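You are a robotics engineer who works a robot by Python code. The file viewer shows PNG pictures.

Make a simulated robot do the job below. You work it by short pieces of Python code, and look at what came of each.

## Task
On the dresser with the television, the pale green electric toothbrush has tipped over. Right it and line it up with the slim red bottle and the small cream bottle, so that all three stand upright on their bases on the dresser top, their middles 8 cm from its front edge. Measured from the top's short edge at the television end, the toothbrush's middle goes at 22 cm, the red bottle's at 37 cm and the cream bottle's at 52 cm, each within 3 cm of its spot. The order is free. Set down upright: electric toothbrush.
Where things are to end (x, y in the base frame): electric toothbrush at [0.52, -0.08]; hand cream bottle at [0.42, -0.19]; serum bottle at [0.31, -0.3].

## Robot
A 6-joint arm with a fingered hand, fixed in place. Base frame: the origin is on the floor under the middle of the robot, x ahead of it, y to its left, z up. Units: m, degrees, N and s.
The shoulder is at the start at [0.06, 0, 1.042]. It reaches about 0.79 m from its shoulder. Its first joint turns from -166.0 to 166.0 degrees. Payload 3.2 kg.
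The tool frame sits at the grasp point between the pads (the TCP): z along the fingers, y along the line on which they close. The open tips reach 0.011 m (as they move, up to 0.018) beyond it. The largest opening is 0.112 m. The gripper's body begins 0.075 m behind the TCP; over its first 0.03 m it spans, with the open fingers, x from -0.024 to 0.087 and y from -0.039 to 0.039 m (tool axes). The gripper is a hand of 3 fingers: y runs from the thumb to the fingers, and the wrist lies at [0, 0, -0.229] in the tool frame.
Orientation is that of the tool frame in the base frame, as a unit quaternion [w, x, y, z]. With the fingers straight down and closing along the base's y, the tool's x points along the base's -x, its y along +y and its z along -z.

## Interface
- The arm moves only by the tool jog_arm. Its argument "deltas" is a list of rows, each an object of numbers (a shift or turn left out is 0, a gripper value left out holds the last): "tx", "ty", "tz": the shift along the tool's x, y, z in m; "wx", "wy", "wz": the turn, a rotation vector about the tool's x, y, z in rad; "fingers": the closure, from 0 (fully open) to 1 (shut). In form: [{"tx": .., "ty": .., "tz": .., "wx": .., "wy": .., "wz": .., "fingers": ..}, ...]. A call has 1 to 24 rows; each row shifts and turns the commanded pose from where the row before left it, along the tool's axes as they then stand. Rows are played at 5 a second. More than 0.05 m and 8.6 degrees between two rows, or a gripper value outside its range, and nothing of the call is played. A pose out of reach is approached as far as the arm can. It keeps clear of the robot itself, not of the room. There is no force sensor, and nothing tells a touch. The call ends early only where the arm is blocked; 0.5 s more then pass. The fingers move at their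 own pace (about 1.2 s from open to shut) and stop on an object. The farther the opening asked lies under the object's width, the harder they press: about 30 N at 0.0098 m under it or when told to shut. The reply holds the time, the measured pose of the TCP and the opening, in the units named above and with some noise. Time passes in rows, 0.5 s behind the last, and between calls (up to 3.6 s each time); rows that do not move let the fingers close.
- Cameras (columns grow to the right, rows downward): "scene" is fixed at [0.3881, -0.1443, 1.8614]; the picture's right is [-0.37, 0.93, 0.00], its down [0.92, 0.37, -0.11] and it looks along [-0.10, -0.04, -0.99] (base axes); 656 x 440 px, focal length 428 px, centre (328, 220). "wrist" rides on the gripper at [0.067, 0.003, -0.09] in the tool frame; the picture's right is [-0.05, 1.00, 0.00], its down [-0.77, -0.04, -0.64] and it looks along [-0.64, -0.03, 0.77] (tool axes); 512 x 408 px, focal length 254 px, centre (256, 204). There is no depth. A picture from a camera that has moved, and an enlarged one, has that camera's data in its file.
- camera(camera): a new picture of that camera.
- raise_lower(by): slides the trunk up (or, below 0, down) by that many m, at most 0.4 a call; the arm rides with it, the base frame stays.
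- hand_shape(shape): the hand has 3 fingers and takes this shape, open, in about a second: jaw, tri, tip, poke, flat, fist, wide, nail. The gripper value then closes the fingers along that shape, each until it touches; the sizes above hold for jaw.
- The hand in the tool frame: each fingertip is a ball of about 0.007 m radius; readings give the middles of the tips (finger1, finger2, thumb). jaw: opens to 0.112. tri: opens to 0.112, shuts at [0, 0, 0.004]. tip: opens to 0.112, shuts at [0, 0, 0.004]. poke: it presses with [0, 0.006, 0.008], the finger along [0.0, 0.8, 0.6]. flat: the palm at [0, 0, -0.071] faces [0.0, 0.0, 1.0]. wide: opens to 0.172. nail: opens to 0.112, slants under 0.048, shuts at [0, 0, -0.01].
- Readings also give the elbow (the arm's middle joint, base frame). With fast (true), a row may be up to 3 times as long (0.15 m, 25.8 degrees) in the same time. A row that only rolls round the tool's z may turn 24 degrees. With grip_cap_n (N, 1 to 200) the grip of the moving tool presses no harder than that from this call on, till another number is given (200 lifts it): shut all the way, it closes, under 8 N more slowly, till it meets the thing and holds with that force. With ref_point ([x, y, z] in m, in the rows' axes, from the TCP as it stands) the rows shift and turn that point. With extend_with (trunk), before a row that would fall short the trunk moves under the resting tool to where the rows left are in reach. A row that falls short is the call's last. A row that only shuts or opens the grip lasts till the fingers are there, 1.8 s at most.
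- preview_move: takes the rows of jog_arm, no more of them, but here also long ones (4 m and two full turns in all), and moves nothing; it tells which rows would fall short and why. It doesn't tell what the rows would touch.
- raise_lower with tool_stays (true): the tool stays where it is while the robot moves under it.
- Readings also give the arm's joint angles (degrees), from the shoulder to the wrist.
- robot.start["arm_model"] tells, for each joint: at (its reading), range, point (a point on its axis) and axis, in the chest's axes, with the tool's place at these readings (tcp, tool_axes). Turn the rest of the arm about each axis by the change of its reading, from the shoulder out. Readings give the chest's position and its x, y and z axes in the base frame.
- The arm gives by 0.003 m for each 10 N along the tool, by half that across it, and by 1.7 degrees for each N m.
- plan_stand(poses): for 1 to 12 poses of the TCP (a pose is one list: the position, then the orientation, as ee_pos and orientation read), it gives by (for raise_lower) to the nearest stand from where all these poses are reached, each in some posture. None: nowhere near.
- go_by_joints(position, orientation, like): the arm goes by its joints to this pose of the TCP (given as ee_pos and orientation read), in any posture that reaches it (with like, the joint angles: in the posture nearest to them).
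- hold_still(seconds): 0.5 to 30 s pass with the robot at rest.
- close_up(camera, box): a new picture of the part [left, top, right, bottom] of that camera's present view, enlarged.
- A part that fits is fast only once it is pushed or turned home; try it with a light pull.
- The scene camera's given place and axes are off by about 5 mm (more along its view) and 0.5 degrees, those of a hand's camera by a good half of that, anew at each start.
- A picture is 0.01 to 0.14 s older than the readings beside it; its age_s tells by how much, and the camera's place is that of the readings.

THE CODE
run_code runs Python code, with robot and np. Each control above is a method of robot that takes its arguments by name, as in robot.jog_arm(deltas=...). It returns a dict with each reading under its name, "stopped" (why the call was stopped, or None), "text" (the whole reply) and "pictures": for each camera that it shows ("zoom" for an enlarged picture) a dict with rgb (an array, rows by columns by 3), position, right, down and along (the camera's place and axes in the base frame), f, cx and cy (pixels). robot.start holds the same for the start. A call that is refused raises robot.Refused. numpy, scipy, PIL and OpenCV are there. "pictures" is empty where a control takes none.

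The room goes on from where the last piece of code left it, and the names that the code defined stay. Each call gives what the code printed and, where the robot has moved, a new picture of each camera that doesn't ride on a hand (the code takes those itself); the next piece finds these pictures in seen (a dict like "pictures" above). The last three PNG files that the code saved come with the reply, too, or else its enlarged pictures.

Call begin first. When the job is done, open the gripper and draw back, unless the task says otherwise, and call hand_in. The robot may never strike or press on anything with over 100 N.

Request:
begin()

```text
The code runs in /workdir/runs/start0.
t: 0.0
ee_pos: [0.0333, -0.2767, 1.1538]
orientation: [0.001, 0.001, 1.0, -0.001]
gripper_width: 0.1119
shape: jaw
fingertips: [[0.01, 0.062, 0.0045], [-0.0094, 0.0612, 0.0051], [0.0, -0.0625, 0.0039]]
joint angles: [95.7, -2.9, 0.0, 90.7, -36.7, 112.5, 137.5]
elbow: [0.0558, -0.0187, 1.3417]
trunk travel left (down, up): [-0.525, 0.065]
chest position: [-0.0001, 0.0003, 1.0414]
chest axes: [[1.0, 0.0, 0.0001], [0.0, 1.0, 0.0], [-0.0001, 0.0, 1.0]]
at 0 s; pictures: scene
```

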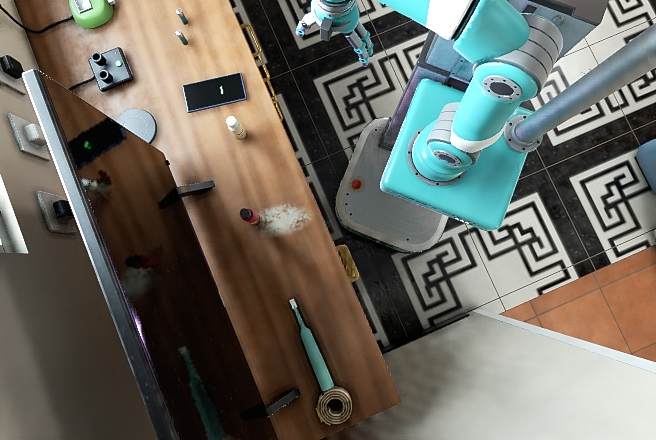

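```python
import json
for k,v in robot.start.items():
    if k=='pictures':
        for c,p in v.items():
            print(c,{a:(b if a!='rgb' else b.shape) for a,b in p.items()})
    else: print(k,v)
from PIL import Image
r=robot.close_up(camera='scene',box=[250,280,410,440])
Image.fromarray(r['pictures']['zoom']['rgb']).save('a.png')
print({a:(b if a!='rgb' else b.shape) for a,b in r['pictures']['zoom'].items()})
r=robot.close_up(camera='scene',box=[180,90,340,250])
Image.fromarray(r['pictures']['zoom']['rgb']).save('b.png')
r=robot.camera(camera='wrist')
Image.fromarray(r['pictures']['wrist']['rgb']).save('c.png')
print({a:(b if a!='rgb' else b.shape) for a,b in r['pictures']['wrist'].items()})
```

```text
stopped None
text t: 0.0
ee_pos: [0.0333, -0.2767, 1.1538]
orientation: [0.001, 0.001, 1.0, -0.001]
gripper_width: 0.1119
shape: jaw
fingertips: [[0.01, 0.062, 0.0045], [-0.0094, 0.0612, 0.0051], [0.0, -0.0625, 0.0039]]
joint angles: [95.7, -2.9, 0.0, 90.7, -36.7, 112.5, 137.5]
elbow: [0.0558, -0.0187, 1.3417]
trunk travel left (down, up): [-0.525, 0.065]
chest position: [-0.0001, 0.0003, 1.0414]
chest axes: [[1.0, 0.0, 0.0001], [0.0, 1.0, 0.0], [-0.0001, 0.0, 1.0]]
t 0.0
ee_pos [0.0333, -0.2767, 1.1538]
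orientation [0.001, 0.001, 1.0, -0.001]
gripper_width 0.1119
shape jaw
fingertips [[0.01, 0.062, 0.0045], [-0.0094, 0.0612, 0.0051], [0.0, -0.0625, 0.0039]]
joint angles [95.7, -2.9, 0.0, 90.7, -36.7, 112.5, 137.5]
elbow [0.0558, -0.0187, 1.3417]
trunk travel left (down, up) [-0.525, 0.065]
chest position [-0.0001, 0.0003, 1.0414]
chest axes [[1.0, 0.0, 0.0001], [0.0, 1.0, 0.0], [-0.0001, 0.0, 1.0]]
scene {'position': array([ 0.3881, -0.1443,  1.8614]), 'right': array([-0.3679,  0.9299,  0.    ]), 'down': array([ 0.9245,  0.3658, -0.1075]), 'along': array([-0.0999, -0.0395, -0.9942]), 'f': 427.9, 'cx': 328.0, 'cy': 220.0, 'age_s': 0.081, 'rgb': (440, 656, 3)}
wrist {'position': array([-0.0337, -0.2737,  1.2443]), 'right': array([ 0.048 ,  0.9988, -0.0014]), 'down': array([ 0.7705, -0.0361,  0.6365]), 'along': array([ 0.6357, -0.0316, -0.7713]), 'f': 254.1, 'cx': 256.0, 'cy': 204.0, 'age_s': 0.032, 'rgb': (408, 512, 3)}
arm_model {'at': [95.73, -2.93, 0.0, 90.72, -36.73, 112.54, 137.52], 'range': [[-164.0, 164.0], [-84.0, 118.0], [0.0, 0.0], [2.0, 147.0], [-164.0, 164.0], [-164.0, 164.0], [-172.0, 172.0]], 'point': [[0.0601, 0.0, -0.1522], [0.0601, 0.0, 0.0001], [0.0605, 0.0045, 0.0887], [0.0582, -0.0187, 0.2972], [0.05, -0.1005, 0.3343], [0.0323, -0.2771, 0.3411], [0.0324, -0.2772, 0.2711]], 'axis': [[-0.0001, 0.0, -1.0], [0.995, -0.0999, -0.0001], [0.0, 0.0, 0.0], [0.995, -0.0999, -0.0001], [-0.0998, -0.9943, 0.0386], [0.6386, -0.5865, -0.4983], [0.0016, -0.0015, -1.0]], 'slides': [False, False, False, False, False, False, False], 'tcp': [0.0327, -0.2774, 0.1124], 'tool_axes': [[-1.0, 0.0015, -0.0016], [0.0015, 1.0, -0.0015], [0.0016, -0.0015, -1.0]]}
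{'position': array([ 0.3881, -0.1443,  1.8614]), 'right': array([-0.3679,  0.9299,  0.    ]), 'down': array([ 0.9245,  0.3658, -0.1075]), 'along': array([-0.0999, -0.0395, -0.9942]), 'f': 1176.6, 'cx': 322.5, 'cy': -165.0, 'age_s': 0.081, 'rgb': (440, 656, 3)}
{'position': array([-0.0337, -0.2737,  1.2443]), 'right': array([ 0.048 ,  0.9988, -0.0014]), 'down': array([ 0.7705, -0.0361,  0.6365]), 'along': array([ 0.6357, -0.0316, -0.7713]), 'f': 254.1, 'cx': 256.0, 'cy': 204.0, 'age_s': 0.032, 'rgb': (408, 512, 3)}
at 0 s; pictures: a.png, b.png, c.png
```

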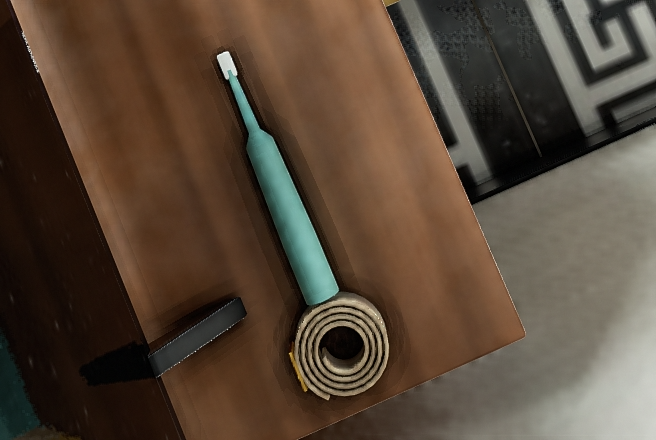

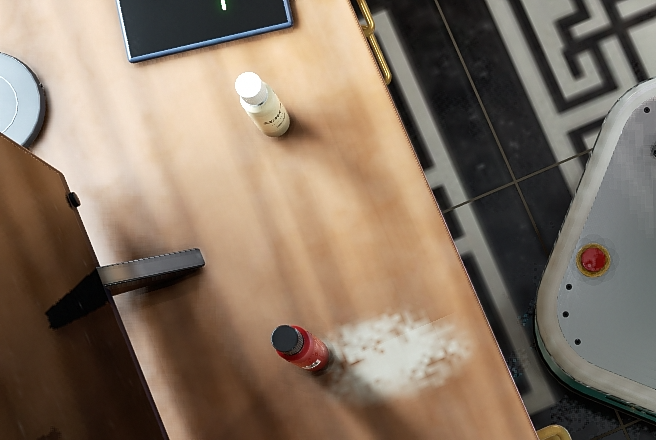

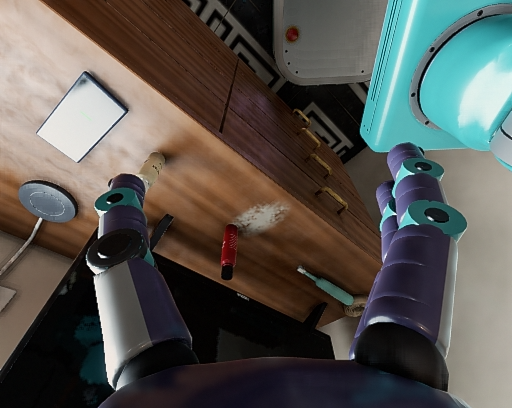

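```python
import cv2
from scipy.spatial.transform import Rotation as Rot
np.set_printoptions(precision=4,suppress=True)
def ray(p,u,v):
    d=p['along']+p['right']*(u-p['cx'])/p['f']+p['down']*(v-p['cy'])/p['f']
    return np.array(p['position']),d/np.linalg.norm(d)
def onz(p,u,v,z):
    o,d=ray(p,u,v); return o+d*(z-o[2])/d[2]
def proj(p,X):
    d=np.array(X)-p['position']; z=d@p['along']
    return np.array([p['cx']+p['f']*(d@p['right'])/z,p['cy']+p['f']*(d@p['down'])/z])
def tri(*obs):
    A=np.zeros((3,3));b=np.zeros(3)
    for p,u,v in obs:
        o,d=ray(p,u,v);M=np.eye(3)-np.outer(d,d);A+=M;b+=M@o
    X=np.linalg.solve(A,b)
    return X,[np.round(proj(p,X)-[u,v],1) for p,u,v in obs]
def save(p,n): Image.fromarray(p['rgb']).save(n)
def zoom(cam,box,n=None):
    p=robot.close_up(camera=cam,box=box)['pictures']['zoom']
    if n: save(p,n)
    return p
def cam(c,n=None):
    p=robot.camera(camera=c)['pictures'][c]
    if n: save(p,n)
    return p
S0=robot.start['pictures']['scene'];W0=robot.start['pictures']['wrist']
Z1=zoom('scene',[250,280,410,440]);Z2=zoom('scene',[180,90,340,250])
WZ1=zoom('wrist',[130,130,290,290],'a.png')
WZ2=zoom('wrist',[270,230,400,340],'b.png')
```

```text
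at 0 s; pictures: a.png, b.png
```

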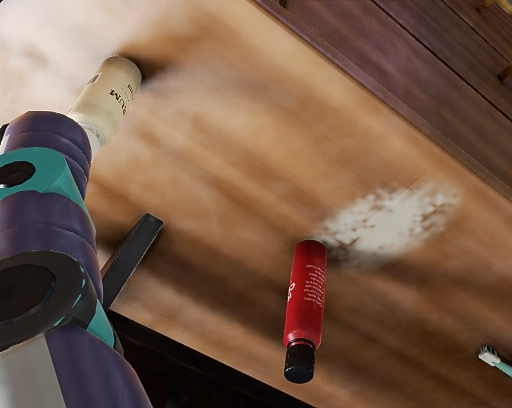

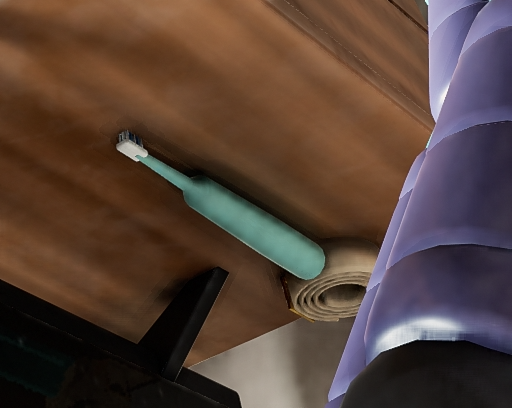

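```python
print('red cap top',tri((Z2,286,338),(WZ1,298,373)))
print('foot tip top',tri((Z2,200,249),(WZ1,147,213)), tri((Z2,204,265),(WZ1,163,223)))
print('brush head',tri((Z1,226,63),(WZ2,130,150)))
print('brush shoulder',tri((Z1,258,137),(WZ2,192,189)))
print('brush base',tri((Z1,322,297),(WZ2,315,263)))
print('foot2',tri((Z1,240,297),(WZ2,218,267)),tri((Z1,246,316),(WZ2,228,273)))
print('belt center',tri((Z1,342,345),(WZ2,345,296)))
print('phone', tri((S0,186,111),(W0,78,163)),tri((S0,246,98),(W0,128,110)),tri((S0,241,72),(W0,85,70)),tri((S0,181,85),(W0,36,133)))
```

```text
red cap top (array([ 0.3493, -0.3454,  0.9783]), [array([0.6, 0.3]), array([-0.7,  0.2])])
foot tip top (array([ 0.3001, -0.4713,  0.8596]), [array([0.9, 0.6]), array([-1.1,  0.1])]) (array([ 0.3118, -0.4621,  0.8592]), [array([1.4, 1. ]), array([-1.8,  0.2])])
brush head (array([ 0.4955, -0.1885,  0.8656]), [array([-0.2,  0.1]), array([ 0.2, -0. ])])
brush shoulder (array([ 0.5419, -0.1419,  0.8657]), [array([-1.1, -0. ]), array([ 1.4, -0.2])])
brush base (array([ 0.6397, -0.043 ,  0.8686]), [array([2.5, 0.3]), array([-2.8,  0.5])])
foot2 (array([ 0.6692, -0.1066,  0.8531]), [array([-0.1,  0.1]), array([0.2, 0. ])]) (array([ 0.682 , -0.0964,  0.8513]), [array([-0.4,  0.1]), array([ 0.5, -0. ])])
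belt center (array([ 0.6656, -0.0174,  0.8811]), [array([0.4, 0.1]), array([-0.4,  0.1])])
phone (array([ 0.1715, -0.5925,  0.868 ]), [array([1.6, 1.7]), array([-3.7, -0.2])]) (array([ 0.0877, -0.4723,  0.8688]), [array([1.2, 1.1]), array([-2.8, -0.2])]) (array([ 0.0322, -0.5094,  0.8691]), [array([0.9, 1.1]), array([-2.8, -0.7])]) (array([ 0.116 , -0.6316,  0.8668]), [array([1.1, 1.5]), array([-3.5, -0.6])])
at 0 s; pictures: none, as the robot has not moved
```

```python
for z in (0.845,0.85):
    c=onz(Z1,525,336,z);e1=onz(Z1,384,2,z);e2=onz(Z2,349,0,z);e3=onz(Z2,538,438,z);s=onz(Z1,300,439,z)
    print(z,c,e1,e2,e3,s)
    u=(e2-c);u/=np.linalg.norm(u);n=np.array([-u[1],u[0],0]);print(u,n,(s-c)/np.linalg.norm(s-c))
    for d in (.22,.37,.52): print(c+u*d+n*.08)
    print('red base',onz(Z2,318,360,z),'cream base',onz(Z2,276,123,z))
Z3=zoom('scene',[215,180,295,250],'a.png')
Z4=zoom('scene',[200,95,280,160],'b.png')
Z5=zoom('scene',[290,360,370,430],'c.png')
```

```text
0.845 [0.6133 0.1257 0.845 ] [ 0.4003 -0.0829  0.845 ] [ 0.0404 -0.4422  0.845 ] [ 0.3436 -0.1405  0.845 ] [ 0.7578 -0.0179  0.845 ]
[-0.7101 -0.7041  0.    ] [ 0.7041 -0.7101  0.    ] [ 0.7092 -0.705   0.    ]
[ 0.5134 -0.086   0.845 ]
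[ 0.4069 -0.1916  0.845 ]
[ 0.3004 -0.2972  0.845 ]
red base [ 0.351 -0.343  0.845] cream base [ 0.1693 -0.4591  0.845 ]
0.85 [0.6122 0.1244 0.85  ] [ 0.4002 -0.0832  0.85  ] [ 0.0421 -0.4408  0.85  ] [ 0.3438 -0.1406  0.85  ] [ 0.756  -0.0185  0.85  ]
[-0.7101 -0.7041  0.    ] [ 0.7041 -0.7101  0.    ] [ 0.7092 -0.705   0.    ]
[ 0.5123 -0.0873  0.85  ]
[ 0.4058 -0.1929  0.85  ]
[ 0.2993 -0.2985  0.85  ]
red base [ 0.3511 -0.342   0.85  ] cream base [ 0.1704 -0.4576  0.85  ]
at 0 s; pictures: a.png, b.png, c.png
```

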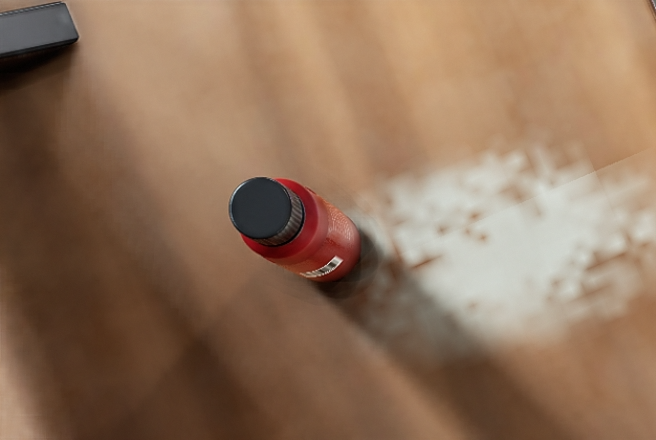

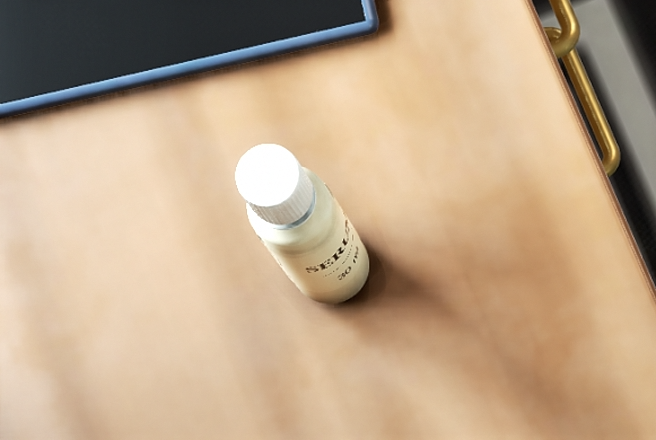

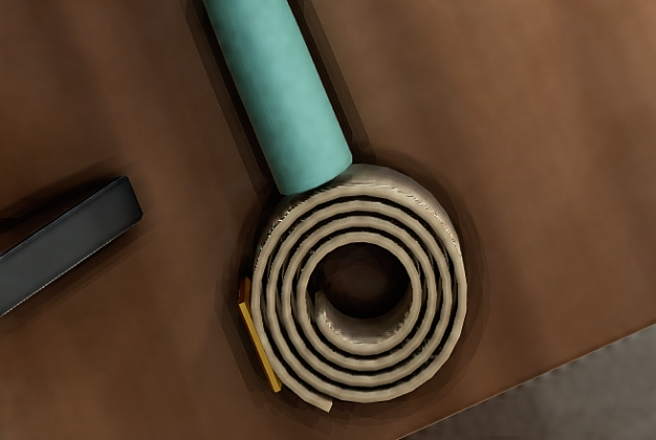

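```python
C0=np.array([0.6122,0.1244,0.85]);U=np.array([-0.7101,-0.7041,0]);N=np.array([0.7041,-0.7101,0]);ZZ=np.array([0,0,1.])
def sd(X): X=np.array(X)-C0; return np.array([X@U,X@N,X[2]])
def P(s,d,h=0): return C0+U*s+N*d+ZZ*h
# TV bottom edge: intersect rays in (d,h) plane
def dh_line(p,u,v):
    o,d=ray(p,u,v); return np.array([sd(o)[1],sd(o)[2]]),np.array([d@N,d[2]])
def isect(a,b):
    t=np.linalg.solve(np.c_[a[1],-b[1]],b[0]-a[0]);return a[0]+t[0]*a[1]
print('tv bottom',isect(dh_line(Z1,128,290),dh_line(WZ2,100,336)))
print('tv top ray', dh_line(S0,108,260), dh_line(S0,96,260))
for h in (0.3,0.4,0.45,0.5,0.55): print(h,sd(onz(S0,34,70,0.85+h)),sd(onz(S0,178,438,0.85+h)))
print('tv corner',sd(onz(S0,164,153,0.90)))
for nme,X in dict(red=[0.351,-0.343,.85],cream=[.17,-.458,.85],base=[0.6397,-0.043,0.8686],sh=[0.5419,-0.1419,0.8657],head=[0.4955,-0.1885,0.8656],belt=[0.6656,-0.0174,0.8811],foot2=[0.6692,-0.1066,0.8531],foot1=[0.3001,-0.4713,0.8596]).items(): print(nme,sd(X))

AM=robot.start['arm_model']
def fk(q,chest=None):
    if chest is None: chest=np.array(robot.start['chest position'])
    T=np.eye(4);pts=[]
    for i in range(7):
        a=np.array(AM['axis'][i]);p=np.array(AM['point'][i])
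        pts.append(T[:3,:3]@p+T[:3,3]+chest)
        if np.linalg.norm(a)<.5: continue
        R=Rot.from_rotvec(a/np.linalg.norm(a)*np.radians(q[i]-AM['at'][i])).as_matrix()
        M=np.eye(4);M[:3,:3]=R;M[:3,3]=p-R@p;T=T@M
    return T[:3,:3]@np.array(AM['tcp'])+T[:3,3]+chest, T[:3,:3]@np.array(AM['tool_axes']).T,np.array(pts)
print(fk(AM['at']))
```

```text
tv bottom [0.2736 0.0564]
tv top ray (array([0.033 , 1.0114]), array([ 0.4139, -0.8901])) (array([0.033 , 1.0114]), array([ 0.4317, -0.8799]))
0.3 [0.8612 0.3694 0.3   ] [0.193  0.3581 0.3   ]
0.4 [0.7891 0.3221 0.4   ] [0.2149 0.3124 0.4   ]
0.45 [0.753  0.2985 0.45  ] [0.2258 0.2895 0.45  ]
0.5 [0.717  0.2748 0.5   ] [0.2367 0.2667 0.5   ]
0.55 [0.6809 0.2512 0.55  ] [0.2476 0.2438 0.55  ]
tv corner [0.7346 0.2778 0.05  ]
red [0.5146 0.148  0.    ]
cream [0.7241 0.1022 0.    ]
base [0.0983 0.1382 0.0186]
sh [0.2374 0.1396 0.0157]
head [0.3032 0.14   0.0156]
belt [0.0619 0.1383 0.0311]
foot2 [0.1222 0.2042 0.0031]
foot1 [0.6411 0.2033 0.0096]
(array([ 0.0326, -0.2771,  1.1538]), array([[-1.    ,  0.0015,  0.0016],
       [ 0.0015,  1.    , -0.0015],
       [-0.0016, -0.0015, -1.    ]]), array([[ 0.06  ,  0.0003,  0.8892],
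       [ 0.06  ,  0.0003,  1.0415],
       [ 0.0604,  0.0048,  1.1301],
       [ 0.0581, -0.0184,  1.3386],
       [ 0.0499, -0.1002,  1.3757],
       [ 0.0322, -0.2768,  1.3825],
       [ 0.0323, -0.2769,  1.3125]]))
at 0 s; pictures: none, as the robot has not moved
```

```python
ST=dict(robot.start)
def upd(r):
    global ST
    if 'ee_pos' in r: ST=r
    return r
def q2R(q): return Rot.from_quat([q[1],q[2],q[3],q[0]]).as_matrix()
def R2q(R):
    q=Rot.from_matrix(R).as_quat(); return [float(q[3]),float(q[0]),float(q[1]),float(q[2])]
def cur(): return np.array(ST['ee_pos']),q2R(ST['orientation'])
def mkrows(p0,R0,p1,R1,step=0.03,astep=6,fingers=None,ease=True):
    rv=Rot.from_matrix(R0.T@R1).as_rotvec()
    n=max(1,int(np.ceil(max(np.linalg.norm(p1-p0)/step,np.degrees(np.linalg.norm(rv))/astep))))
    ts=np.linspace(0,1,n+1)
    if ease and n>=3:
        w=np.r_[0.35,0.7,np.ones(n-1),0.7,0.35]; ts=np.r_[0,np.cumsum(w)/w.sum()]
    rows=[]
    for a,b in zip(ts[:-1],ts[1:]):
        Ra=R0@Rot.from_rotvec(rv*a).as_matrix()
        t=Ra.T@((p1-p0)*(b-a));w=rv*(b-a)
        row=dict(tx=float(t[0]),ty=float(t[1]),tz=float(t[2]),wx=float(w[0]),wy=float(w[1]),wz=float(w[2]))
        if fingers is not None: row['fingers']=float(fingers)
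        rows.append(row)
    return rows
def status():
    p,R=cur()
    print('t',ST['t'],'pos',p,'sd',sd(p),'w',ST['gripper_width'],'stopped',ST.get('stopped'),'q',ST['joint angles'],'elbow',ST['elbow'],'trunk',ST['trunk travel left (down, up)'])
def move(p1,R1=None,step=0.03,astep=6,fingers=None,quiet=False,**kw):
    p0,R0=cur()
    if R1 is None:R1=R0
    p1=np.array(p1,float)
    rows=mkrows(p0,R0,p1,R1,step,astep,fingers)
    for i in range(0,len(rows),24):
        r=upd(robot.jog_arm(deltas=rows[i:i+24],**kw))
        if r['stopped']: print('STOPPED',r['text']);break
    p,R=cur()
    if not quiet:
        status();print('  err mm',(p-p1)*1000,'deg',np.degrees(Rot.from_matrix(R@R1.T).as_rotvec()))
    return r
def prev(*poses):
    p0,R0=cur();rows=[]
    for p1,R1 in poses:
        rows+=mkrows(p0,R0,np.array(p1),R1,step=.2,astep=30,ease=False);p0,R0=np.array(p1),R1
    r=robot.preview_move(deltas=rows);print(len(rows),r['text']);return r
def frame(x,z):
    z=np.array(z,float);z/=np.linalg.norm(z);x=np.array(x,float);x-=z*(x@z);x/=np.linalg.norm(x)
    return np.c_[x,np.cross(z,x),z]
al=np.radians(15)
Rpick=frame(U,-ZZ*np.cos(al)-U*np.sin(al))
def Rplace(azdeg):
    d=np.array([np.cos(np.radians(azdeg)),np.sin(np.radians(azdeg)),0])
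    return frame(ZZ,d*np.cos(al)-ZZ*np.sin(al))
prev((P(.178,.139,.16),Rpick),(P(.178,.139,.015),Rpick))
for az in (-70,-45,-20):
    prev((P(.178,.139,.16),Rpick),(P(.22,.06,.22),Rplace(az)),(P(.22,.08,.08),Rplace(az)))
```

```text
4 would fall short: row 2, 3, 4 (row 2: joint 6 at its end (1 is at the shoulder); short by 0.138 m and 11.0 degrees; another posture of the arm reaches the last pose; with extend_with the robot looks for a place from which the rows are in reach)
fingertips at the last pose, as now bent (base frame): [[0.533, -0.062, 0.858], [0.547, -0.048, 0.863], [0.628, -0.144, 0.861]]
8 would fall short: row 2, 3, 4, 5, 6, 7, 8 (row 2: joint 6 at its end (1 is at the shoulder); short by 0.138 m and 11.0 degrees; another posture of the arm reaches the last pose; with extend_with the robot looks for a place from which the rows are in reach)
fingertips at the last pose, as now bent (base frame): [[0.456, -0.116, 0.939], [0.454, -0.111, 0.919], [0.572, -0.07, 0.929]]
9 would fall short: row 2, 3, 4, 5, 6, 7, 8, 9 (row 2: joint 6 at its end (1 is at the shoulder); short by 0.138 m and 11.0 degrees; another posture of the arm reaches the last pose; with extend_with the robot looks for a place from which the rows are in reach)
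fingertips at the last pose, as now bent (base frame): [[0.473, -0.137, 0.939], [0.469, -0.133, 0.92], [0.559, -0.046, 0.929]]
9 would fall short: row 2, 3, 4, 5, 6, 7, 8, 9 (row 2: joint 6 at its end (1 is at the shoulder); short by 0.138 m and 11.0 degrees; another posture of the arm reaches the last pose; with extend_with the robot looks for a place from which the rows are in reach)
fingertips at the last pose, as now bent (base frame): [[0.497, -0.148, 0.939], [0.492, -0.147, 0.92], [0.537, -0.03, 0.93]]
at 0 s; pictures: scene
```

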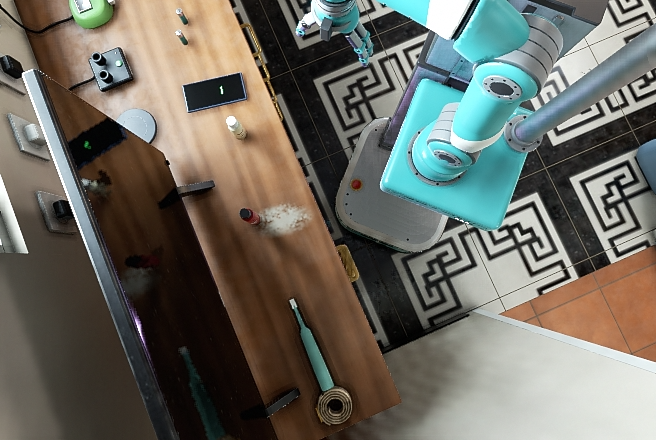

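```python
from scipy.optimize import least_squares
IDX=[0,1,3,4,5,6];LO=np.array([AM['range'][i][0] for i in IDX]);HI=np.array([AM['range'][i][1] for i in IDX])
def full(x): return np.array([x[0],x[1],0,x[2],x[3],x[4],x[5]])
def res(x,p,R,chest):
    pp,RR,_=fk(full(x),chest);return np.r_[(pp-p)*5,Rot.from_matrix(RR@R.T).as_rotvec()]
def ik(p,R,x0,chest=None):
    x=np.array(x0,float)
    for it in range(40):
        pp,RR,pts=fk(full(x),chest)
        e=np.r_[(p-pp)*3,Rot.from_matrix(R@RR.T).as_rotvec()]
        if np.linalg.norm(e)<1e-4:break
        J=np.zeros((6,6));r0=res(x,pp,RR,chest)
        for j in range(6):
            d=x.copy();d[j]+=0.05;J[:,j]=res(d,pp,RR,chest)/0.05
        J[:3]*=3/5
        dx=J.T@np.linalg.solve(J@J.T+1e-8*np.eye(6),e)
        x+=dx*min(1,20/np.abs(dx).max())
    return x,np.linalg.norm(e)
def allik(p,R,chest=None,n=30):
    rng=np.random.default_rng(0);out=[]
    for k in range(n):
        x,e=ik(p,R,rng.uniform(LO,HI),chest)
        if e<1e-3:
            x=(x+180)%360-180
            if x[2]>0 and not any(np.abs(x-o).max()<2 for o in out): out.append(x)
    return out
def show(p,R,chest=None):
    for x in allik(p,R,chest):
        if abs(x[0])<120: print('  ',np.round(x),'OK' if (x>=LO).all() and (x<=HI).all() else 'limit')
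import time;t=time.time()
print('hover');show(P(.178,.139,.14),Rpick)
print('pick');show(P(.178,.139,.015),Rpick)
for az in (-70,-45,-20):
    print('place',az);show(P(.22,.08,.08),Rplace(az))
print(time.time()-t)
```

```text
hover
   [  16.   47.   52.  -12.   88. -180.] limit
   [  16.   47.   52. -141.  -88.   52.] OK
pick
   [  16.   54.   66.   -1.   63. -177.] limit
   [  16.   54.   66. -147.  -63.   37.] OK
place -70
   [ -18.   50.  104. -112.   90. -144.] OK
   [-18.  50. 104. 121. -90.  89.] OK
place -45
   [ -13.   42.  128. -143.   82. -123.] OK
   [-13.  42. 128.  85. -82. 104.] OK
place -20
   [   3.   39.  141.  171.   90. -116.] limit
   [  3.  39. 141.  44. -90. 116.] OK
17.4660062789917
at 0 s; pictures: none, as the robot has not moved
```

```python
CH=np.array(robot.start['chest position'])
def Rpk(a): a=np.radians(a);return frame(U,-ZZ*np.cos(a)-U*np.sin(a))
def Rpl(az,a):
    a=np.radians(a);d=np.array([np.cos(np.radians(az)),np.sin(np.radians(az)),0])
    return frame(ZZ,d*np.cos(a)-ZZ*np.sin(a))
for dz in (0.06,0,-0.1,-0.2):
  for a in (15,20,25):
    ch=CH+[0,0,dz]
    o=[ik(P(.178,.139,h),Rpk(a),[16,54,66,-1,63,-177],ch) for h in (.015,.1)]
    o+=[ik(P(.22,.08,.08),Rpl(-55,a),[-13,42,128,-133,82,-123],ch)]
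    print(dz,a,[(np.round(x).astype(int).tolist(),round(e,3)) for x,e in o])
```

```text
0.06 15 [([16, 60, 67, 4, 54, -177], np.float64(0.0)), ([16, 52, 65, -3, 67, -177], np.float64(0.0)), ([-16, 55, 115, -131, 86, -124], np.float64(0.0))]
0.06 20 [([18, 59, 71, 13, 51, -185], np.float64(0.0)), ([18, 50, 69, 6, 62, -182], np.float64(0.0)), ([-15, 52, 116, -128, 78, -124], np.float64(0.0))]
0.06 25 [([20, 59, 74, 23, 48, -193], np.float64(0.0)), ([20, 49, 73, 14, 59, -189], np.float64(0.0)), ([-14, 49, 117, -124, 71, -125], np.float64(0.0))]
0 15 [([16, 54, 66, -1, 63, -177], np.float64(0.0)), ([16, 48, 59, -8, 78, -178], np.float64(0.0)), ([-16, 44, 119, -128, 83, -131], np.float64(0.0))]
0 20 [([18, 53, 70, 8, 58, -183], np.float64(0.0)), ([18, 46, 64, 0, 73, -182], np.float64(0.0)), ([-15, 41, 119, -123, 76, -132], np.float64(0.0))]
0 25 [([20, 52, 74, 17, 55, -190], np.float64(0.0)), ([20, 44, 69, 8, 69, -186], np.float64(0.0)), ([-14, 38, 119, -118, 69, -134], np.float64(0.0))]
-0.1 15 [([16, 47, 57, -9, 82, -179], np.float64(0.0)), ([16, 49, 35, -21, 108, -185], np.float64(0.0)), ([-16, 27, 119, -120, 79, -147], np.float64(0.0))]
-0.1 20 [([18, 45, 62, -2, 76, -182], np.float64(0.0)), ([18, 45, 44, -12, 98, -184], np.float64(0.0)), ([-15, 25, 118, -113, 73, -151], np.float64(0.0))]
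-0.1 25 [([20, 44, 67, 6, 72, -186], np.float64(0.0)), ([20, 42, 52, -4, 91, -186], np.float64(0.0)), ([-14, 23, 116, -106, 68, -155], np.float64(0.0))]
-0.2 15 [([16, 52, 25, -26, 117, -188], np.float64(0.0)), ([17, 55, 4, -34, 138, -191], np.float64(0.167)), ([-16, 15, 112, -111, 78, -168], np.float64(0.0))]
-0.2 20 [([18, 46, 39, -15, 104, -185], np.float64(0.0)), ([18, 54, 5, -29, 136, -192], np.float64(0.114)), ([-15, 14, 109, -103, 74, -173], np.float64(0.0))]
-0.2 25 [([20, 42, 48, -6, 96, -186], np.float64(0.0)), ([20, 54, 6, -25, 134, -193], np.float64(0.069)), ([-14, 13, 106, -96, 71, -179], np.float64(0.0))]
at 0 s; pictures: none, as the robot has not moved
```

```python
def track(poses,x0,chest=None,n=6,p0=None,R0=None):
    if p0 is None: p0,R0=cur()
    x=np.array(x0,float)
    for p1,R1 in poses:
        rv=Rot.from_matrix(R0.T@R1).as_rotvec()
        for t in np.linspace(0,1,n+1)[1:]:
            p=p0+(p1-p0)*t;R=R0@Rot.from_rotvec(rv*t).as_matrix()
            x,e=ik(p,R,x,chest)
            pts=fk(full(x),chest)[2]
            print(np.round(x).astype(int),round(e,3),'tcp',sd(p).round(2),'wrist',sd(pts[5]).round(2),'' if (x>=LO).all() and (x<=HI).all() else 'LIMIT')
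        print('--');p0,R0=p1,R1
    return x
def Rz(d): return Rot.from_euler('z',d,degrees=True).as_matrix()
p0,R0=cur()
A=5
poses=[(p0,Rz(135)@R0),(p0,Rz(260)@R0),(np.array([.36,-.16,1.10]),Rz(335)@R0),(P(.178,.139,.10),Rpk(A)),(P(.178,.139,.015),Rpk(A)),(P(.2,.11,.12),Rpk(A)),(P(.22,.06,.17),Rpl(-60,A)),(P(.22,.08,.08),Rpl(-60,A))]
track(poses,np.array(ST['joint angles'])[IDX],CH+[0,0,.05],n=4)
```

```text
[ 96  -4 102 -30  97 111] 0.0 tcp [ 0.69 -0.12  0.3 ] wrist [ 0.69 -0.12  0.53] 
[ 96  -4 102 -30  98  77] 0.0 tcp [ 0.69 -0.12  0.3 ] wrist [ 0.69 -0.12  0.53] 
[ 96  -4 102 -30  98  44] 0.0 tcp [ 0.69 -0.12  0.3 ] wrist [ 0.69 -0.12  0.53] 
[ 95  -4 102 -30  98  10] 0.0 tcp [ 0.69 -0.12  0.3 ] wrist [ 0.69 -0.12  0.53] 
--
[ 95  -4 102 -30  98 -21] 0.0 tcp [ 0.69 -0.12  0.3 ] wrist [ 0.69 -0.12  0.53] 
[ 95  -4 102 -30  98 -52] 0.0 tcp [ 0.69 -0.12  0.3 ] wrist [ 0.69 -0.12  0.53] 
[ 95  -4 102 -30  97 -84] 0.0 tcp [ 0.69 -0.12  0.3 ] wrist [ 0.69 -0.12  0.53] 
[  95   -4  103  -30   97 -115] 0.0 tcp [ 0.69 -0.12  0.3 ] wrist [ 0.69 -0.12  0.53] 
--
[  77   -8  110  -28   93 -114] 0.0 tcp [ 0.61 -0.09  0.29] wrist [ 0.61 -0.09  0.52] 
[  58   -7  112  -27   90 -112] 0.0 tcp [ 0.54 -0.05  0.28] wrist [ 0.54 -0.05  0.51] 
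[  41   -1  108  -25   86 -112] 0.0 tcp [ 0.46 -0.01  0.26] wrist [ 0.46 -0.01  0.49] 
[  28    9   99  -25   85 -118] 0.0 tcp [0.38 0.02 0.25] wrist [0.38 0.02 0.48] 
--
[  23   18   94  -21   78 -127] 0.0 tcp [0.33 0.05 0.21] wrist [0.33 0.05 0.44] 
[  19   29   86  -19   74 -140] 0.0 tcp [0.28 0.08 0.17] wrist [0.29 0.08 0.4 ] 
[  15   41   73  -18   75 -155] 0.0 tcp [0.23 0.11 0.14] wrist [0.24 0.11 0.37] 
[  13   56   53  -19   81 -172] 0.0 tcp [0.18 0.14 0.1 ] wrist [0.2  0.14 0.33] LIMIT
--
[  13   57   55  -17   77 -171] 0.0 tcp [0.18 0.14 0.08] wrist [0.2  0.14 0.31] 
[  13   59   56  -16   74 -170] 0.0 tcp [0.18 0.14 0.06] wrist [0.2  0.14 0.29] 
[  13   61   57  -14   70 -169] 0.0 tcp [0.18 0.14 0.04] wrist [0.2  0.14 0.26] 
[  13   63   57  -13   67 -168] 0.0 tcp [0.18 0.14 0.02] wrist [0.2  0.14 0.24] 
--
[  13   58   61  -14   68 -169] 0.0 tcp [0.18 0.13 0.04] wrist [0.2  0.13 0.27] 
[  13   54   65  -14   69 -169] 0.0 tcp [0.19 0.12 0.07] wrist [0.21 0.12 0.3 ] 
[  13   49   67  -15   71 -170] 0.0 tcp [0.19 0.12 0.09] wrist [0.21 0.12 0.32] 
[  13   45   69  -16   74 -170] 0.0 tcp [0.2  0.11 0.12] wrist [0.22 0.11 0.35] 
--
[   2   41   77  -42   71 -160] 0.0 tcp [0.2  0.1  0.13] wrist [0.16 0.04 0.35] 
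[  -9   39   89  -70   73 -149] 0.0 tcp [0.21 0.08 0.15] wrist [ 0.12 -0.04  0.31] 
[ -17   41  103  -99   82 -140] 0.0 tcp [0.21 0.07 0.16] wrist [ 0.12 -0.11  0.26] 
[ -21   45  117 -127   99 -139] 0.0 tcp [0.22 0.06 0.17] wrist [ 0.16 -0.16  0.19] 
--
[ -20   49  115 -129   99 -136] 0.0 tcp [0.22 0.06 0.15] wrist [ 0.16 -0.16  0.17] 
[ -19   53  113 -130   99 -134] 0.0 tcp [0.22 0.07 0.12] wrist [ 0.16 -0.15  0.14] 
[ -19   58  111 -131  100 -132] 0.0 tcp [0.22 0.07 0.1 ] wrist [ 0.16 -0.15  0.12] 
[ -18   62  108 -132  100 -131] 0.0 tcp [0.22 0.08 0.08] wrist [ 0.16 -0.14  0.1 ] 
--
at 0 s; pictures: none, as the robot has not moved
```

```python
upd(robot.raise_lower(by=0.05));status()
rows=[dict(wz=float(-np.radians(20)))]*13
r=robot.preview_move(deltas=rows);print(r['text'])
upd(robot.jog_arm(deltas=rows));status()
p,R=cur();print(R)
Rv=Rz(-60)@Rpk(0)
prev((np.array([.36,-.16,1.12]),Rv))
```

```text
t 1.2 pos [ 0.0325 -0.2773  1.2031] sd [ 0.6945 -0.1229  0.3531] w 0.1119 stopped None q [95.8, -3.0, 0.0, 91.0, -36.6, 112.3, 137.6] elbow [0.0603, -0.0187, 1.3872] trunk [-0.575, 0.015]
every row is in reach
fingertips at the last pose, as now bent (base frame): [[0.095, -0.278, 1.199], [0.092, -0.298, 1.199], [-0.029, -0.266, 1.2]]
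t 4.3 pos [ 0.0329 -0.2774  1.2034] sd [ 0.6943 -0.1226  0.3534] w 0.1119 stopped None q [95.8, -2.9, 0.0, 90.9, -36.6, 112.5, -122.9] elbow [0.0585, -0.0192, 1.3914] trunk [-0.575, 0.015]
[[ 0.1677  0.9858  0.0041]
 [ 0.9858 -0.1677 -0.0018]
 [-0.0011  0.0043 -1.    ]]
3 every row is in reach
fingertips at the last pose, as now bent (base frame): [[0.367, -0.1, 1.115], [0.387, -0.105, 1.115], [0.343, -0.223, 1.116]]
at 4 s; pictures: scene
```

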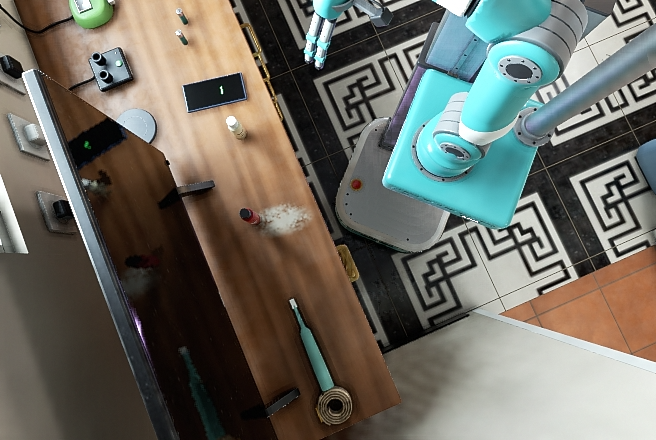

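```python
move([.36,-.16,1.12],Rv)
W1=cam('wrist','a.png')
```

```text
t 8.2 pos [ 0.3598 -0.1627  1.119 ] sd [0.3814 0.0262 0.269 ] w 0.1119 stopped None q [28.3, 9.3, 0.0, 94.8, -27.2, 91.1, -129.5] elbow [0.131, -0.0408, 1.3799] trunk [-0.575, 0.015]
  err mm [-0.2 -2.7 -1. ] deg [ 0.0608  0.4541 -0.4988]
at 8 s; pictures: scene, a.png
```

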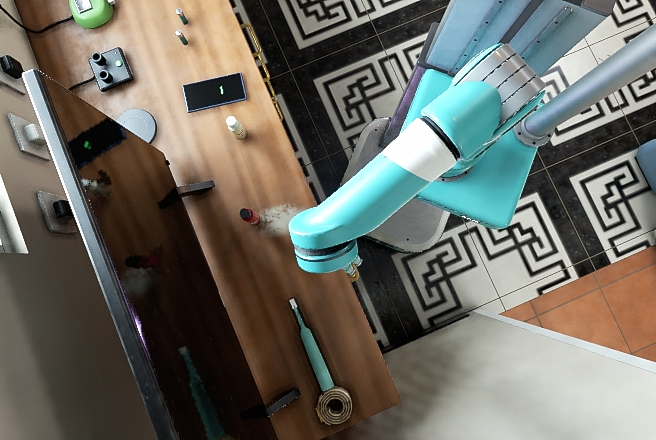

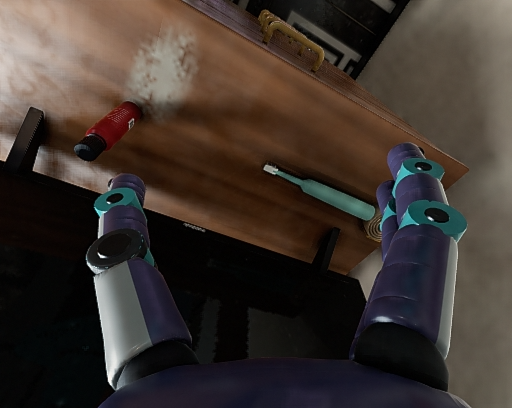

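```python
W1a=zoom('wrist',[250,130,400,250],'a.png')
W1b=zoom('wrist',[60,80,170,170],'b.png')
prev((P(.25,.10,.17),Rz(-25)@Rpk(0)),(P(.18,.139,.09),Rpk(0)),(P(.18,.139,.015),Rpk(0)))
```

```text
4 every row is in reach
fingertips at the last pose, as now bent (base frame): [[0.534, -0.064, 0.863], [0.548, -0.05, 0.863], [0.629, -0.146, 0.864]]
at 8 s; pictures: scene, a.png, b.png
```

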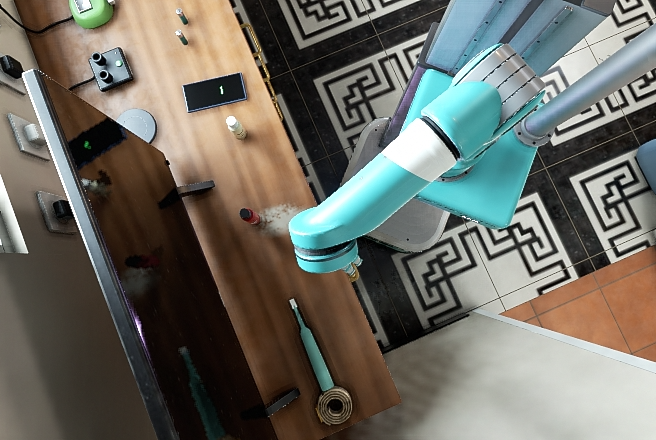

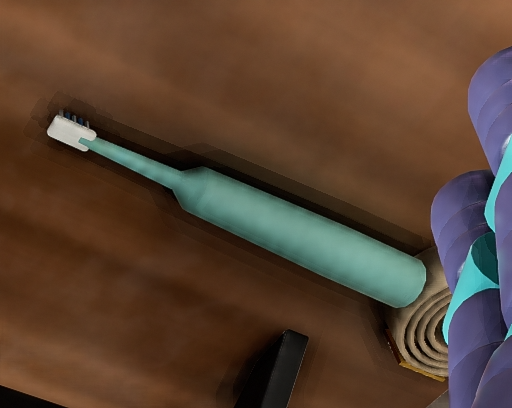

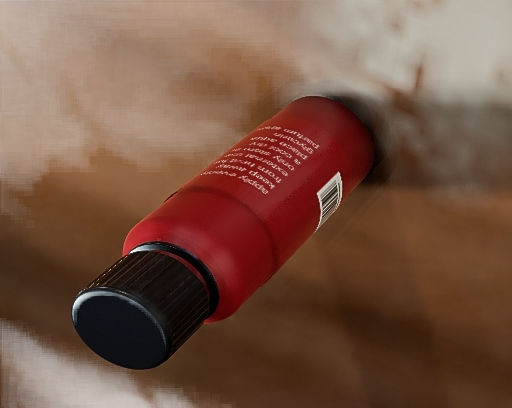

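```python
move(P(.25,.10,.17),Rz(-25)@Rpk(0),fingers=0.45)
W2=cam('wrist','b.png')
move(P(.18,.139,.09),Rpk(0),step=.02,astep=4)
print(ST['fingertips'])
W3=cam('wrist','a.png')
```

```text
t 10.6 pos [ 0.5066 -0.1212  1.0215] sd [0.2479 0.1    0.1715] w 0.0615 stopped None q [15.4, 36.8, 0.0, 73.0, -23.5, 82.8, -149.0] elbow [0.2542, -0.0559, 1.3072] trunk [-0.575, 0.015]
  err mm [1.515 1.435 1.5  ] deg [ 0.1719 -0.319   0.0532]
t 13.0 pos [ 0.581  -0.1046  0.9416] sd [0.1834 0.1406 0.0916] w 0.0615 stopped None q [11.1, 59.5, 0.0, 47.4, -25.7, 86.9, -170.9] elbow [0.329, -0.0498, 1.2144] trunk [-0.575, 0.015]
  err mm [-1.2519 -3.5581  1.6   ] deg [-0.4053  0.0811 -0.1962]
[[0.0099, 0.0367, 0.0038], [-0.0096, 0.0363, 0.0041], [0.0003, -0.039, 0.0039]]
at 13 s; pictures: scene, b.png, a.png
```

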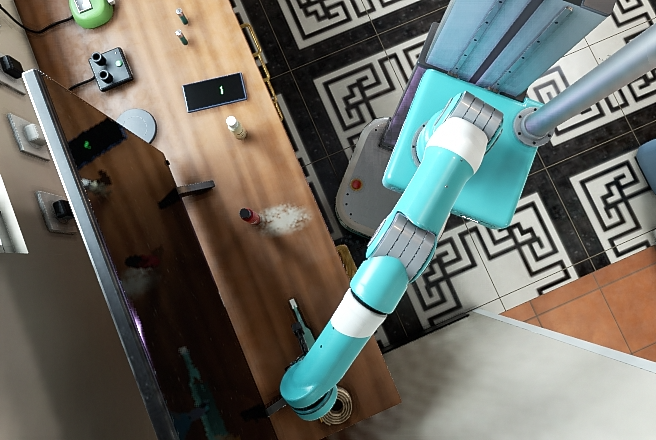

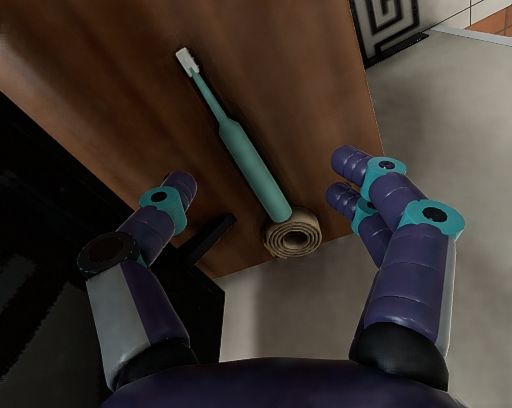

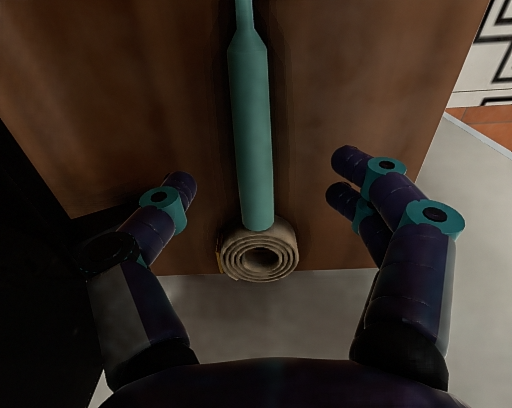

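```python
def greenmask(p):
    a=p['rgb'].astype(float);return (a[...,1]>a[...,0]*1.08+2)
def edges(p,A,B,ts,half=0.03,score=None):
    # outline points either side of the 3D segment A-B
    a=p['rgb'].astype(np.float32)
    sc=(a[...,1]-a[...,0])/(a[...,1]+a[...,0]+10) if score is None else score(a)
    out=[]
    pa,pb=proj(p,A),proj(p,B);d=(pb-pa)/np.linalg.norm(pb-pa);nn=np.array([-d[1],d[0]])
    for t in ts:
        X=A+(B-A)*t;c=proj(p,X);w=half*p['f']/((X-p['position'])@p['along'])
        ss=np.arange(-w,w,0.25);xy=c+ss[:,None]*nn
        if (xy<0).any() or (xy[:,0]>a.shape[1]-1).any() or (xy[:,1]>a.shape[0]-1).any():continue
        v=cv2.remap(sc,xy[:,0].astype(np.float32)[None],xy[:,1].astype(np.float32)[None],cv2.INTER_LINEAR)[0]
        m=len(v)//2;k=m
        if v[m]<0: continue
        i=m
        while i>0 and v[i]>0:i-=1
        j=m
        while j<len(v)-1 and v[j]>0:j+=1
        if i>0 and j<len(v)-1: out.append((xy[i]+.125*nn+.5,xy[j]-.125*nn+.5,t))
    return out
def fitcyl(obs,A,B,r0=0.014,fixr=False):
    ax=(B-A)/np.linalg.norm(B-A);e1=np.cross(ax,[0.3,0.5,0.8]);e1/=np.linalg.norm(e1);e2=np.cross(ax,e1)
    def mk(x): return A+x[0]*e1+x[1]*e2,B+x[2]*e1+x[3]*e2
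    def f(x):
        a,b=mk(x);u=(b-a)/np.linalg.norm(b-a);o=[]
        for p,E in obs:
            for l,r,t in E:
                ds=[]
                for pt in (l,r):
                    c,d=ray(p,*pt);n=np.cross(d,u);n/=np.linalg.norm(n);ds.append((c-a)@n)
                rr=r0 if fixr else x[4]
                o+= [(ds[0]+ds[1])/2, (abs(ds[0]-ds[1])/2-rr)*0.5]
        return np.array(o)*1000
    s=least_squares(f,[0,0,0,0,r0],x_scale=.001,loss='soft_l1',f_scale=.5)
    return (*mk(s.x),s.x[4],np.sqrt(np.mean(s.fun**2)))
A_=np.array([0.6397,-0.043,0.866]);B_=np.array([0.5419,-0.1419,0.8657]);ts=np.linspace(.15,.8,14)
views=dict(W1a=W1a,W2=W2,W3=W3,WZ2=WZ2,Z1=Z1)
E={k:edges(p,A_,B_,ts) for k,p in views.items()}
print({k:len(v) for k,v in E.items()})
for ks in (['W1a','W2','W3'],['W1a','W2','W3','WZ2'],list(views)):
    a,b,r,e=fitcyl([(views[k],E[k]) for k in ks],A_,B_);print(ks,sd(a),sd(b),r,e)
W3a=zoom('wrist',[190,170,330,290],'a.png')
```

```text
{'W1a': 14, 'W2': 14, 'W3': 14, 'WZ2': 14, 'Z1': 14}
['W1a', 'W2', 'W3'] [0.0983 0.1426 0.018 ] [0.2374 0.1433 0.0146] 0.013914695732922675 0.43018332468755577
['W1a', 'W2', 'W3', 'WZ2'] [0.0983 0.1431 0.0131] [0.2374 0.1439 0.0109] 0.014136780555623209 0.6896425489853292
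['W1a', 'W2', 'W3', 'WZ2', 'Z1'] [0.0983 0.1428 0.0136] [0.2374 0.1434 0.0117] 0.014207880679221966 1.2728613490699612
at 13 s; pictures: a.png
```

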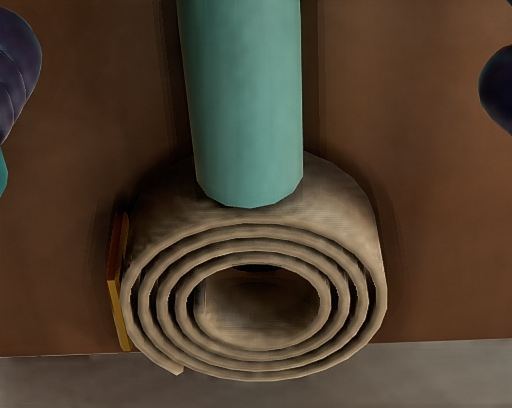

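```python
for h in (0.026,0.028,0.03): print(h,sd(onz(W3a,249,208,.85+h)))
print('corner',tri((W1,469,170),(Z1,525,336)))
move(P(.176,.143,.045),Rpk(0),step=.012,astep=4)
W4=cam('wrist','a.png')
W4a=zoom('wrist',[180,170,350,340],'b.png')
E['W4']=edges(W4,A_+N*.004,B_+N*.004,ts);views['W4']=W4
for ks in (['W1a','W2','W3','W4'],['W3','W4']):
    a,b,r,e=fitcyl([(views[k],E[k]) for k in ks],A_,B_);print(ks,sd(a),sd(b),r,e)
```

```text
0.026 [0.0908 0.1435 0.026 ]
0.028 [0.0928 0.1434 0.028 ]
0.03 [0.0948 0.1433 0.03  ]
corner (array([0.613 , 0.1213, 0.853 ]), [array([ 1.8, -1.1]), array([-3.2,  0.8])])
t 14.8 pos [ 0.588  -0.1005  0.8959] sd [0.1755 0.1427 0.0459] w 0.0615 stopped None q [10.7, 64.1, 0.0, 48.0, -22.7, 79.8, -168.4] elbow [0.3377, -0.0541, 1.1909] trunk [-0.575, 0.015]
  err mm [0.0913 0.5659 0.9   ] deg [-0.0811 -0.4052  0.1654]
['W1a', 'W2', 'W3', 'W4'] [0.0983 0.1428 0.0176] [0.2374 0.1436 0.0136] 0.013765381220676495 0.43100350761716366
['W3', 'W4'] [0.0983 0.143  0.0192] [ 0.2373  0.1447 -0.0174] 0.01456629774970085 0.1763210563083835
at 15 s; pictures: scene, a.png, b.png
```

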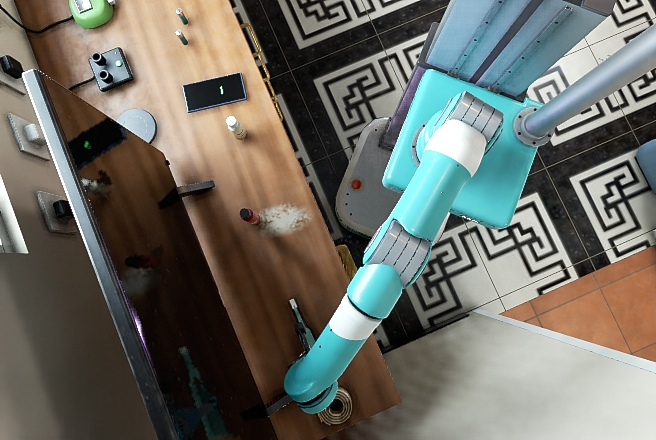

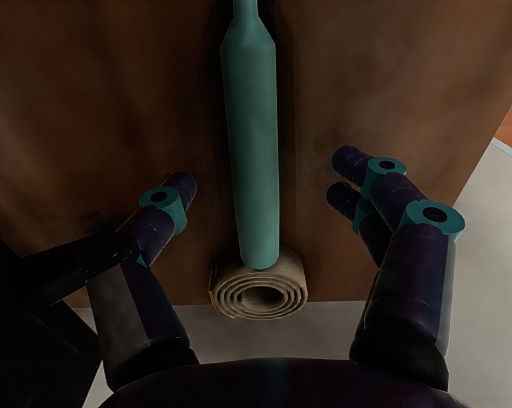

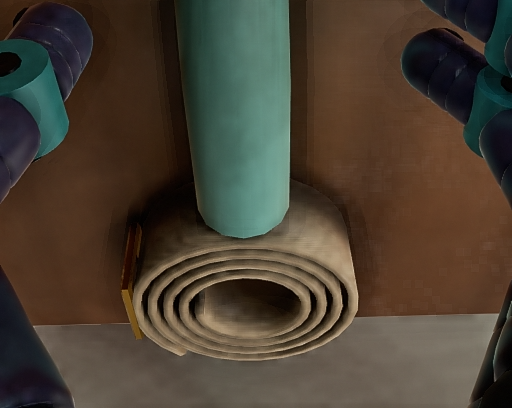

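```python
def fitcone(obs,A,B,r0=(0.014,0.014),fixr=False):
    ax=(B-A)/np.linalg.norm(B-A);e1=np.cross(ax,[0.3,0.5,0.8]);e1/=np.linalg.norm(e1);e2=np.cross(ax,e1);L=np.linalg.norm(B-A)
    def mk(x): return A+x[0]*e1+x[1]*e2,B+x[2]*e1+x[3]*e2
    def f(x):
        a,b=mk(x);u=(b-a)/np.linalg.norm(b-a);o=[]
        rr=r0 if fixr else x[4:6]
        for p,E in obs:
            for l,r,t in E:
                ds=[];tt=[]
                for pt in (l,r):
                    c,d=ray(p,*pt);n=np.cross(d,u);n/=np.linalg.norm(n);ds.append((c-a)@n)
                    m=np.cross(d,n);tt.append((c-a)@m/(u@m)/L)
                t=np.mean(tt)
                o+= [(ds[0]+ds[1])/2, (abs(ds[0]-ds[1])/2-(rr[0]*(1-t)+rr[1]*t))]
        return np.array(o)*1000
    s=least_squares(f,[0,0,0,0,*r0],x_scale=.001,loss='soft_l1',f_scale=.5)
    return (*mk(s.x),s.x[4:],np.sqrt(np.mean(s.fun**2)))
for ks in (['W1a','W2','W3','W4'],['W3','W4'],['W2','W3','W4']):
    a,b,r,e=fitcone([(views[k],E[k]) for k in ks],A_,B_);print(ks,sd(a),sd(b),r,e)
X,e=tri((W3a,249,208),(W4a,245,238));print('base top',sd(X),e)
X,e=tri((W3a,177,375),(W4a,181,356));print('belt end',sd(X),e)
X,e=tri((W3a,177,375),(W4a,181,356),(Z5,331,410));print('belt end',sd(X),e)
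print('end edge',[sd(onz(p,u,v,.85)) for p,u,v in [(W3a,450,339),(W4a,420,316),(W2,330,241),(W1,400,226)]])
print('front edge',[sd(onz(p,u,v,.85)) for p,u,v in [(W3,470,49),(W4,500,124),(W2,365,72),(W1,469,170)]])
for k in ('W3','W4'):
    p=views[k]
    print(k,[proj(p,p['position'])][:0])
p,R=cur()
for f in ST['fingertips']: print(proj(W4,p+R@np.array(f)))
```

```text
['W1a', 'W2', 'W3', 'W4'] [0.0983 0.1429 0.0168] [0.2374 0.1435 0.0143] [0.0151 0.0121] 0.49403323201930555
['W3', 'W4'] [0.0983 0.1435 0.0041] [0.2374 0.1439 0.0045] [0.0158 0.0127] 0.23472472329877567
['W2', 'W3', 'W4'] [0.0983 0.1433 0.0117] [0.2374 0.1437 0.0117] [0.0155 0.0124] 0.3876121130991376
base top [0.0909 0.1433 0.0261] [array([ 0.7, -0.1]), array([-0.7,  0. ])]
belt end [0.019  0.1691 0.0261] [array([-0.5,  0. ]), array([ 0.3, -0. ])]
belt end [0.0277 0.1667 0.031 ] [array([ 3.6, -3. ]), array([3.6, 1.6]), array([-6.2,  3.3])]
end edge [array([-0.0026,  0.0784,  0.    ]), array([-0.0025,  0.0716,  0.    ]), array([-0.0055,  0.1046,  0.    ]), array([0.002, 0.15 , 0.   ])]
front edge [array([0.2167, 0.0073, 0.    ]), array([0.1813, 0.0088, 0.    ]), array([0.2084, 0.0049, 0.    ]), array([-0.0011,  0.0057,  0.    ])]
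code2:12: RuntimeWarning: invalid value encountered in scalar divide
  return np.array([p['cx']+p['f']*(d@p['right'])/z,p['cy']+p['f']*(d@p['down'])/z])
W3 []
W4 []
[341.6284 162.8101]
[333.612  198.6518]
[169.9754 187.889 ]
at 15 s; pictures: none, as the robot has not moved
```

```python
move(P(.168,.146,.026),Rpk(0),step=.008,astep=4,fingers=0.55)
move(P(.168,.146,.016),Rpk(0),step=.004,astep=4)
print(ST['fingertips'])
W5=cam('wrist','a.png')
W5a=zoom('wrist',[160,110,370,270],'b.png')
```

```text
t 16.3 pos [ 0.5959 -0.0965  0.8749] sd [0.1671 0.1454 0.0249] w 0.0499 stopped None q [10.2, 69.9, 0.0, 40.4, -23.7, 83.0, -169.1] elbow [0.3459, -0.0487, 1.1609] trunk [-0.575, 0.015]
  err mm [ 0.1982  1.0634 -1.1   ] deg [0.187  0.4487 0.2713]
t 17.9 pos [ 0.5963 -0.0973  0.8653] sd [0.1674 0.1462 0.0153] w 0.0499 stopped None q [10.4, 69.8, 0.0, 42.7, -22.5, 79.4, -167.4] elbow [0.3458, -0.0517, 1.1638] trunk [-0.575, 0.015]
  err mm [ 0.5982  0.2634 -0.7   ] deg [-0.081  -0.4051 -0.3456]
[[0.0094, 0.0323, 0.0039], [-0.0099, 0.0325, 0.0043], [0.0002, -0.0323, 0.0028]]
at 18 s; pictures: scene, a.png, b.png
```

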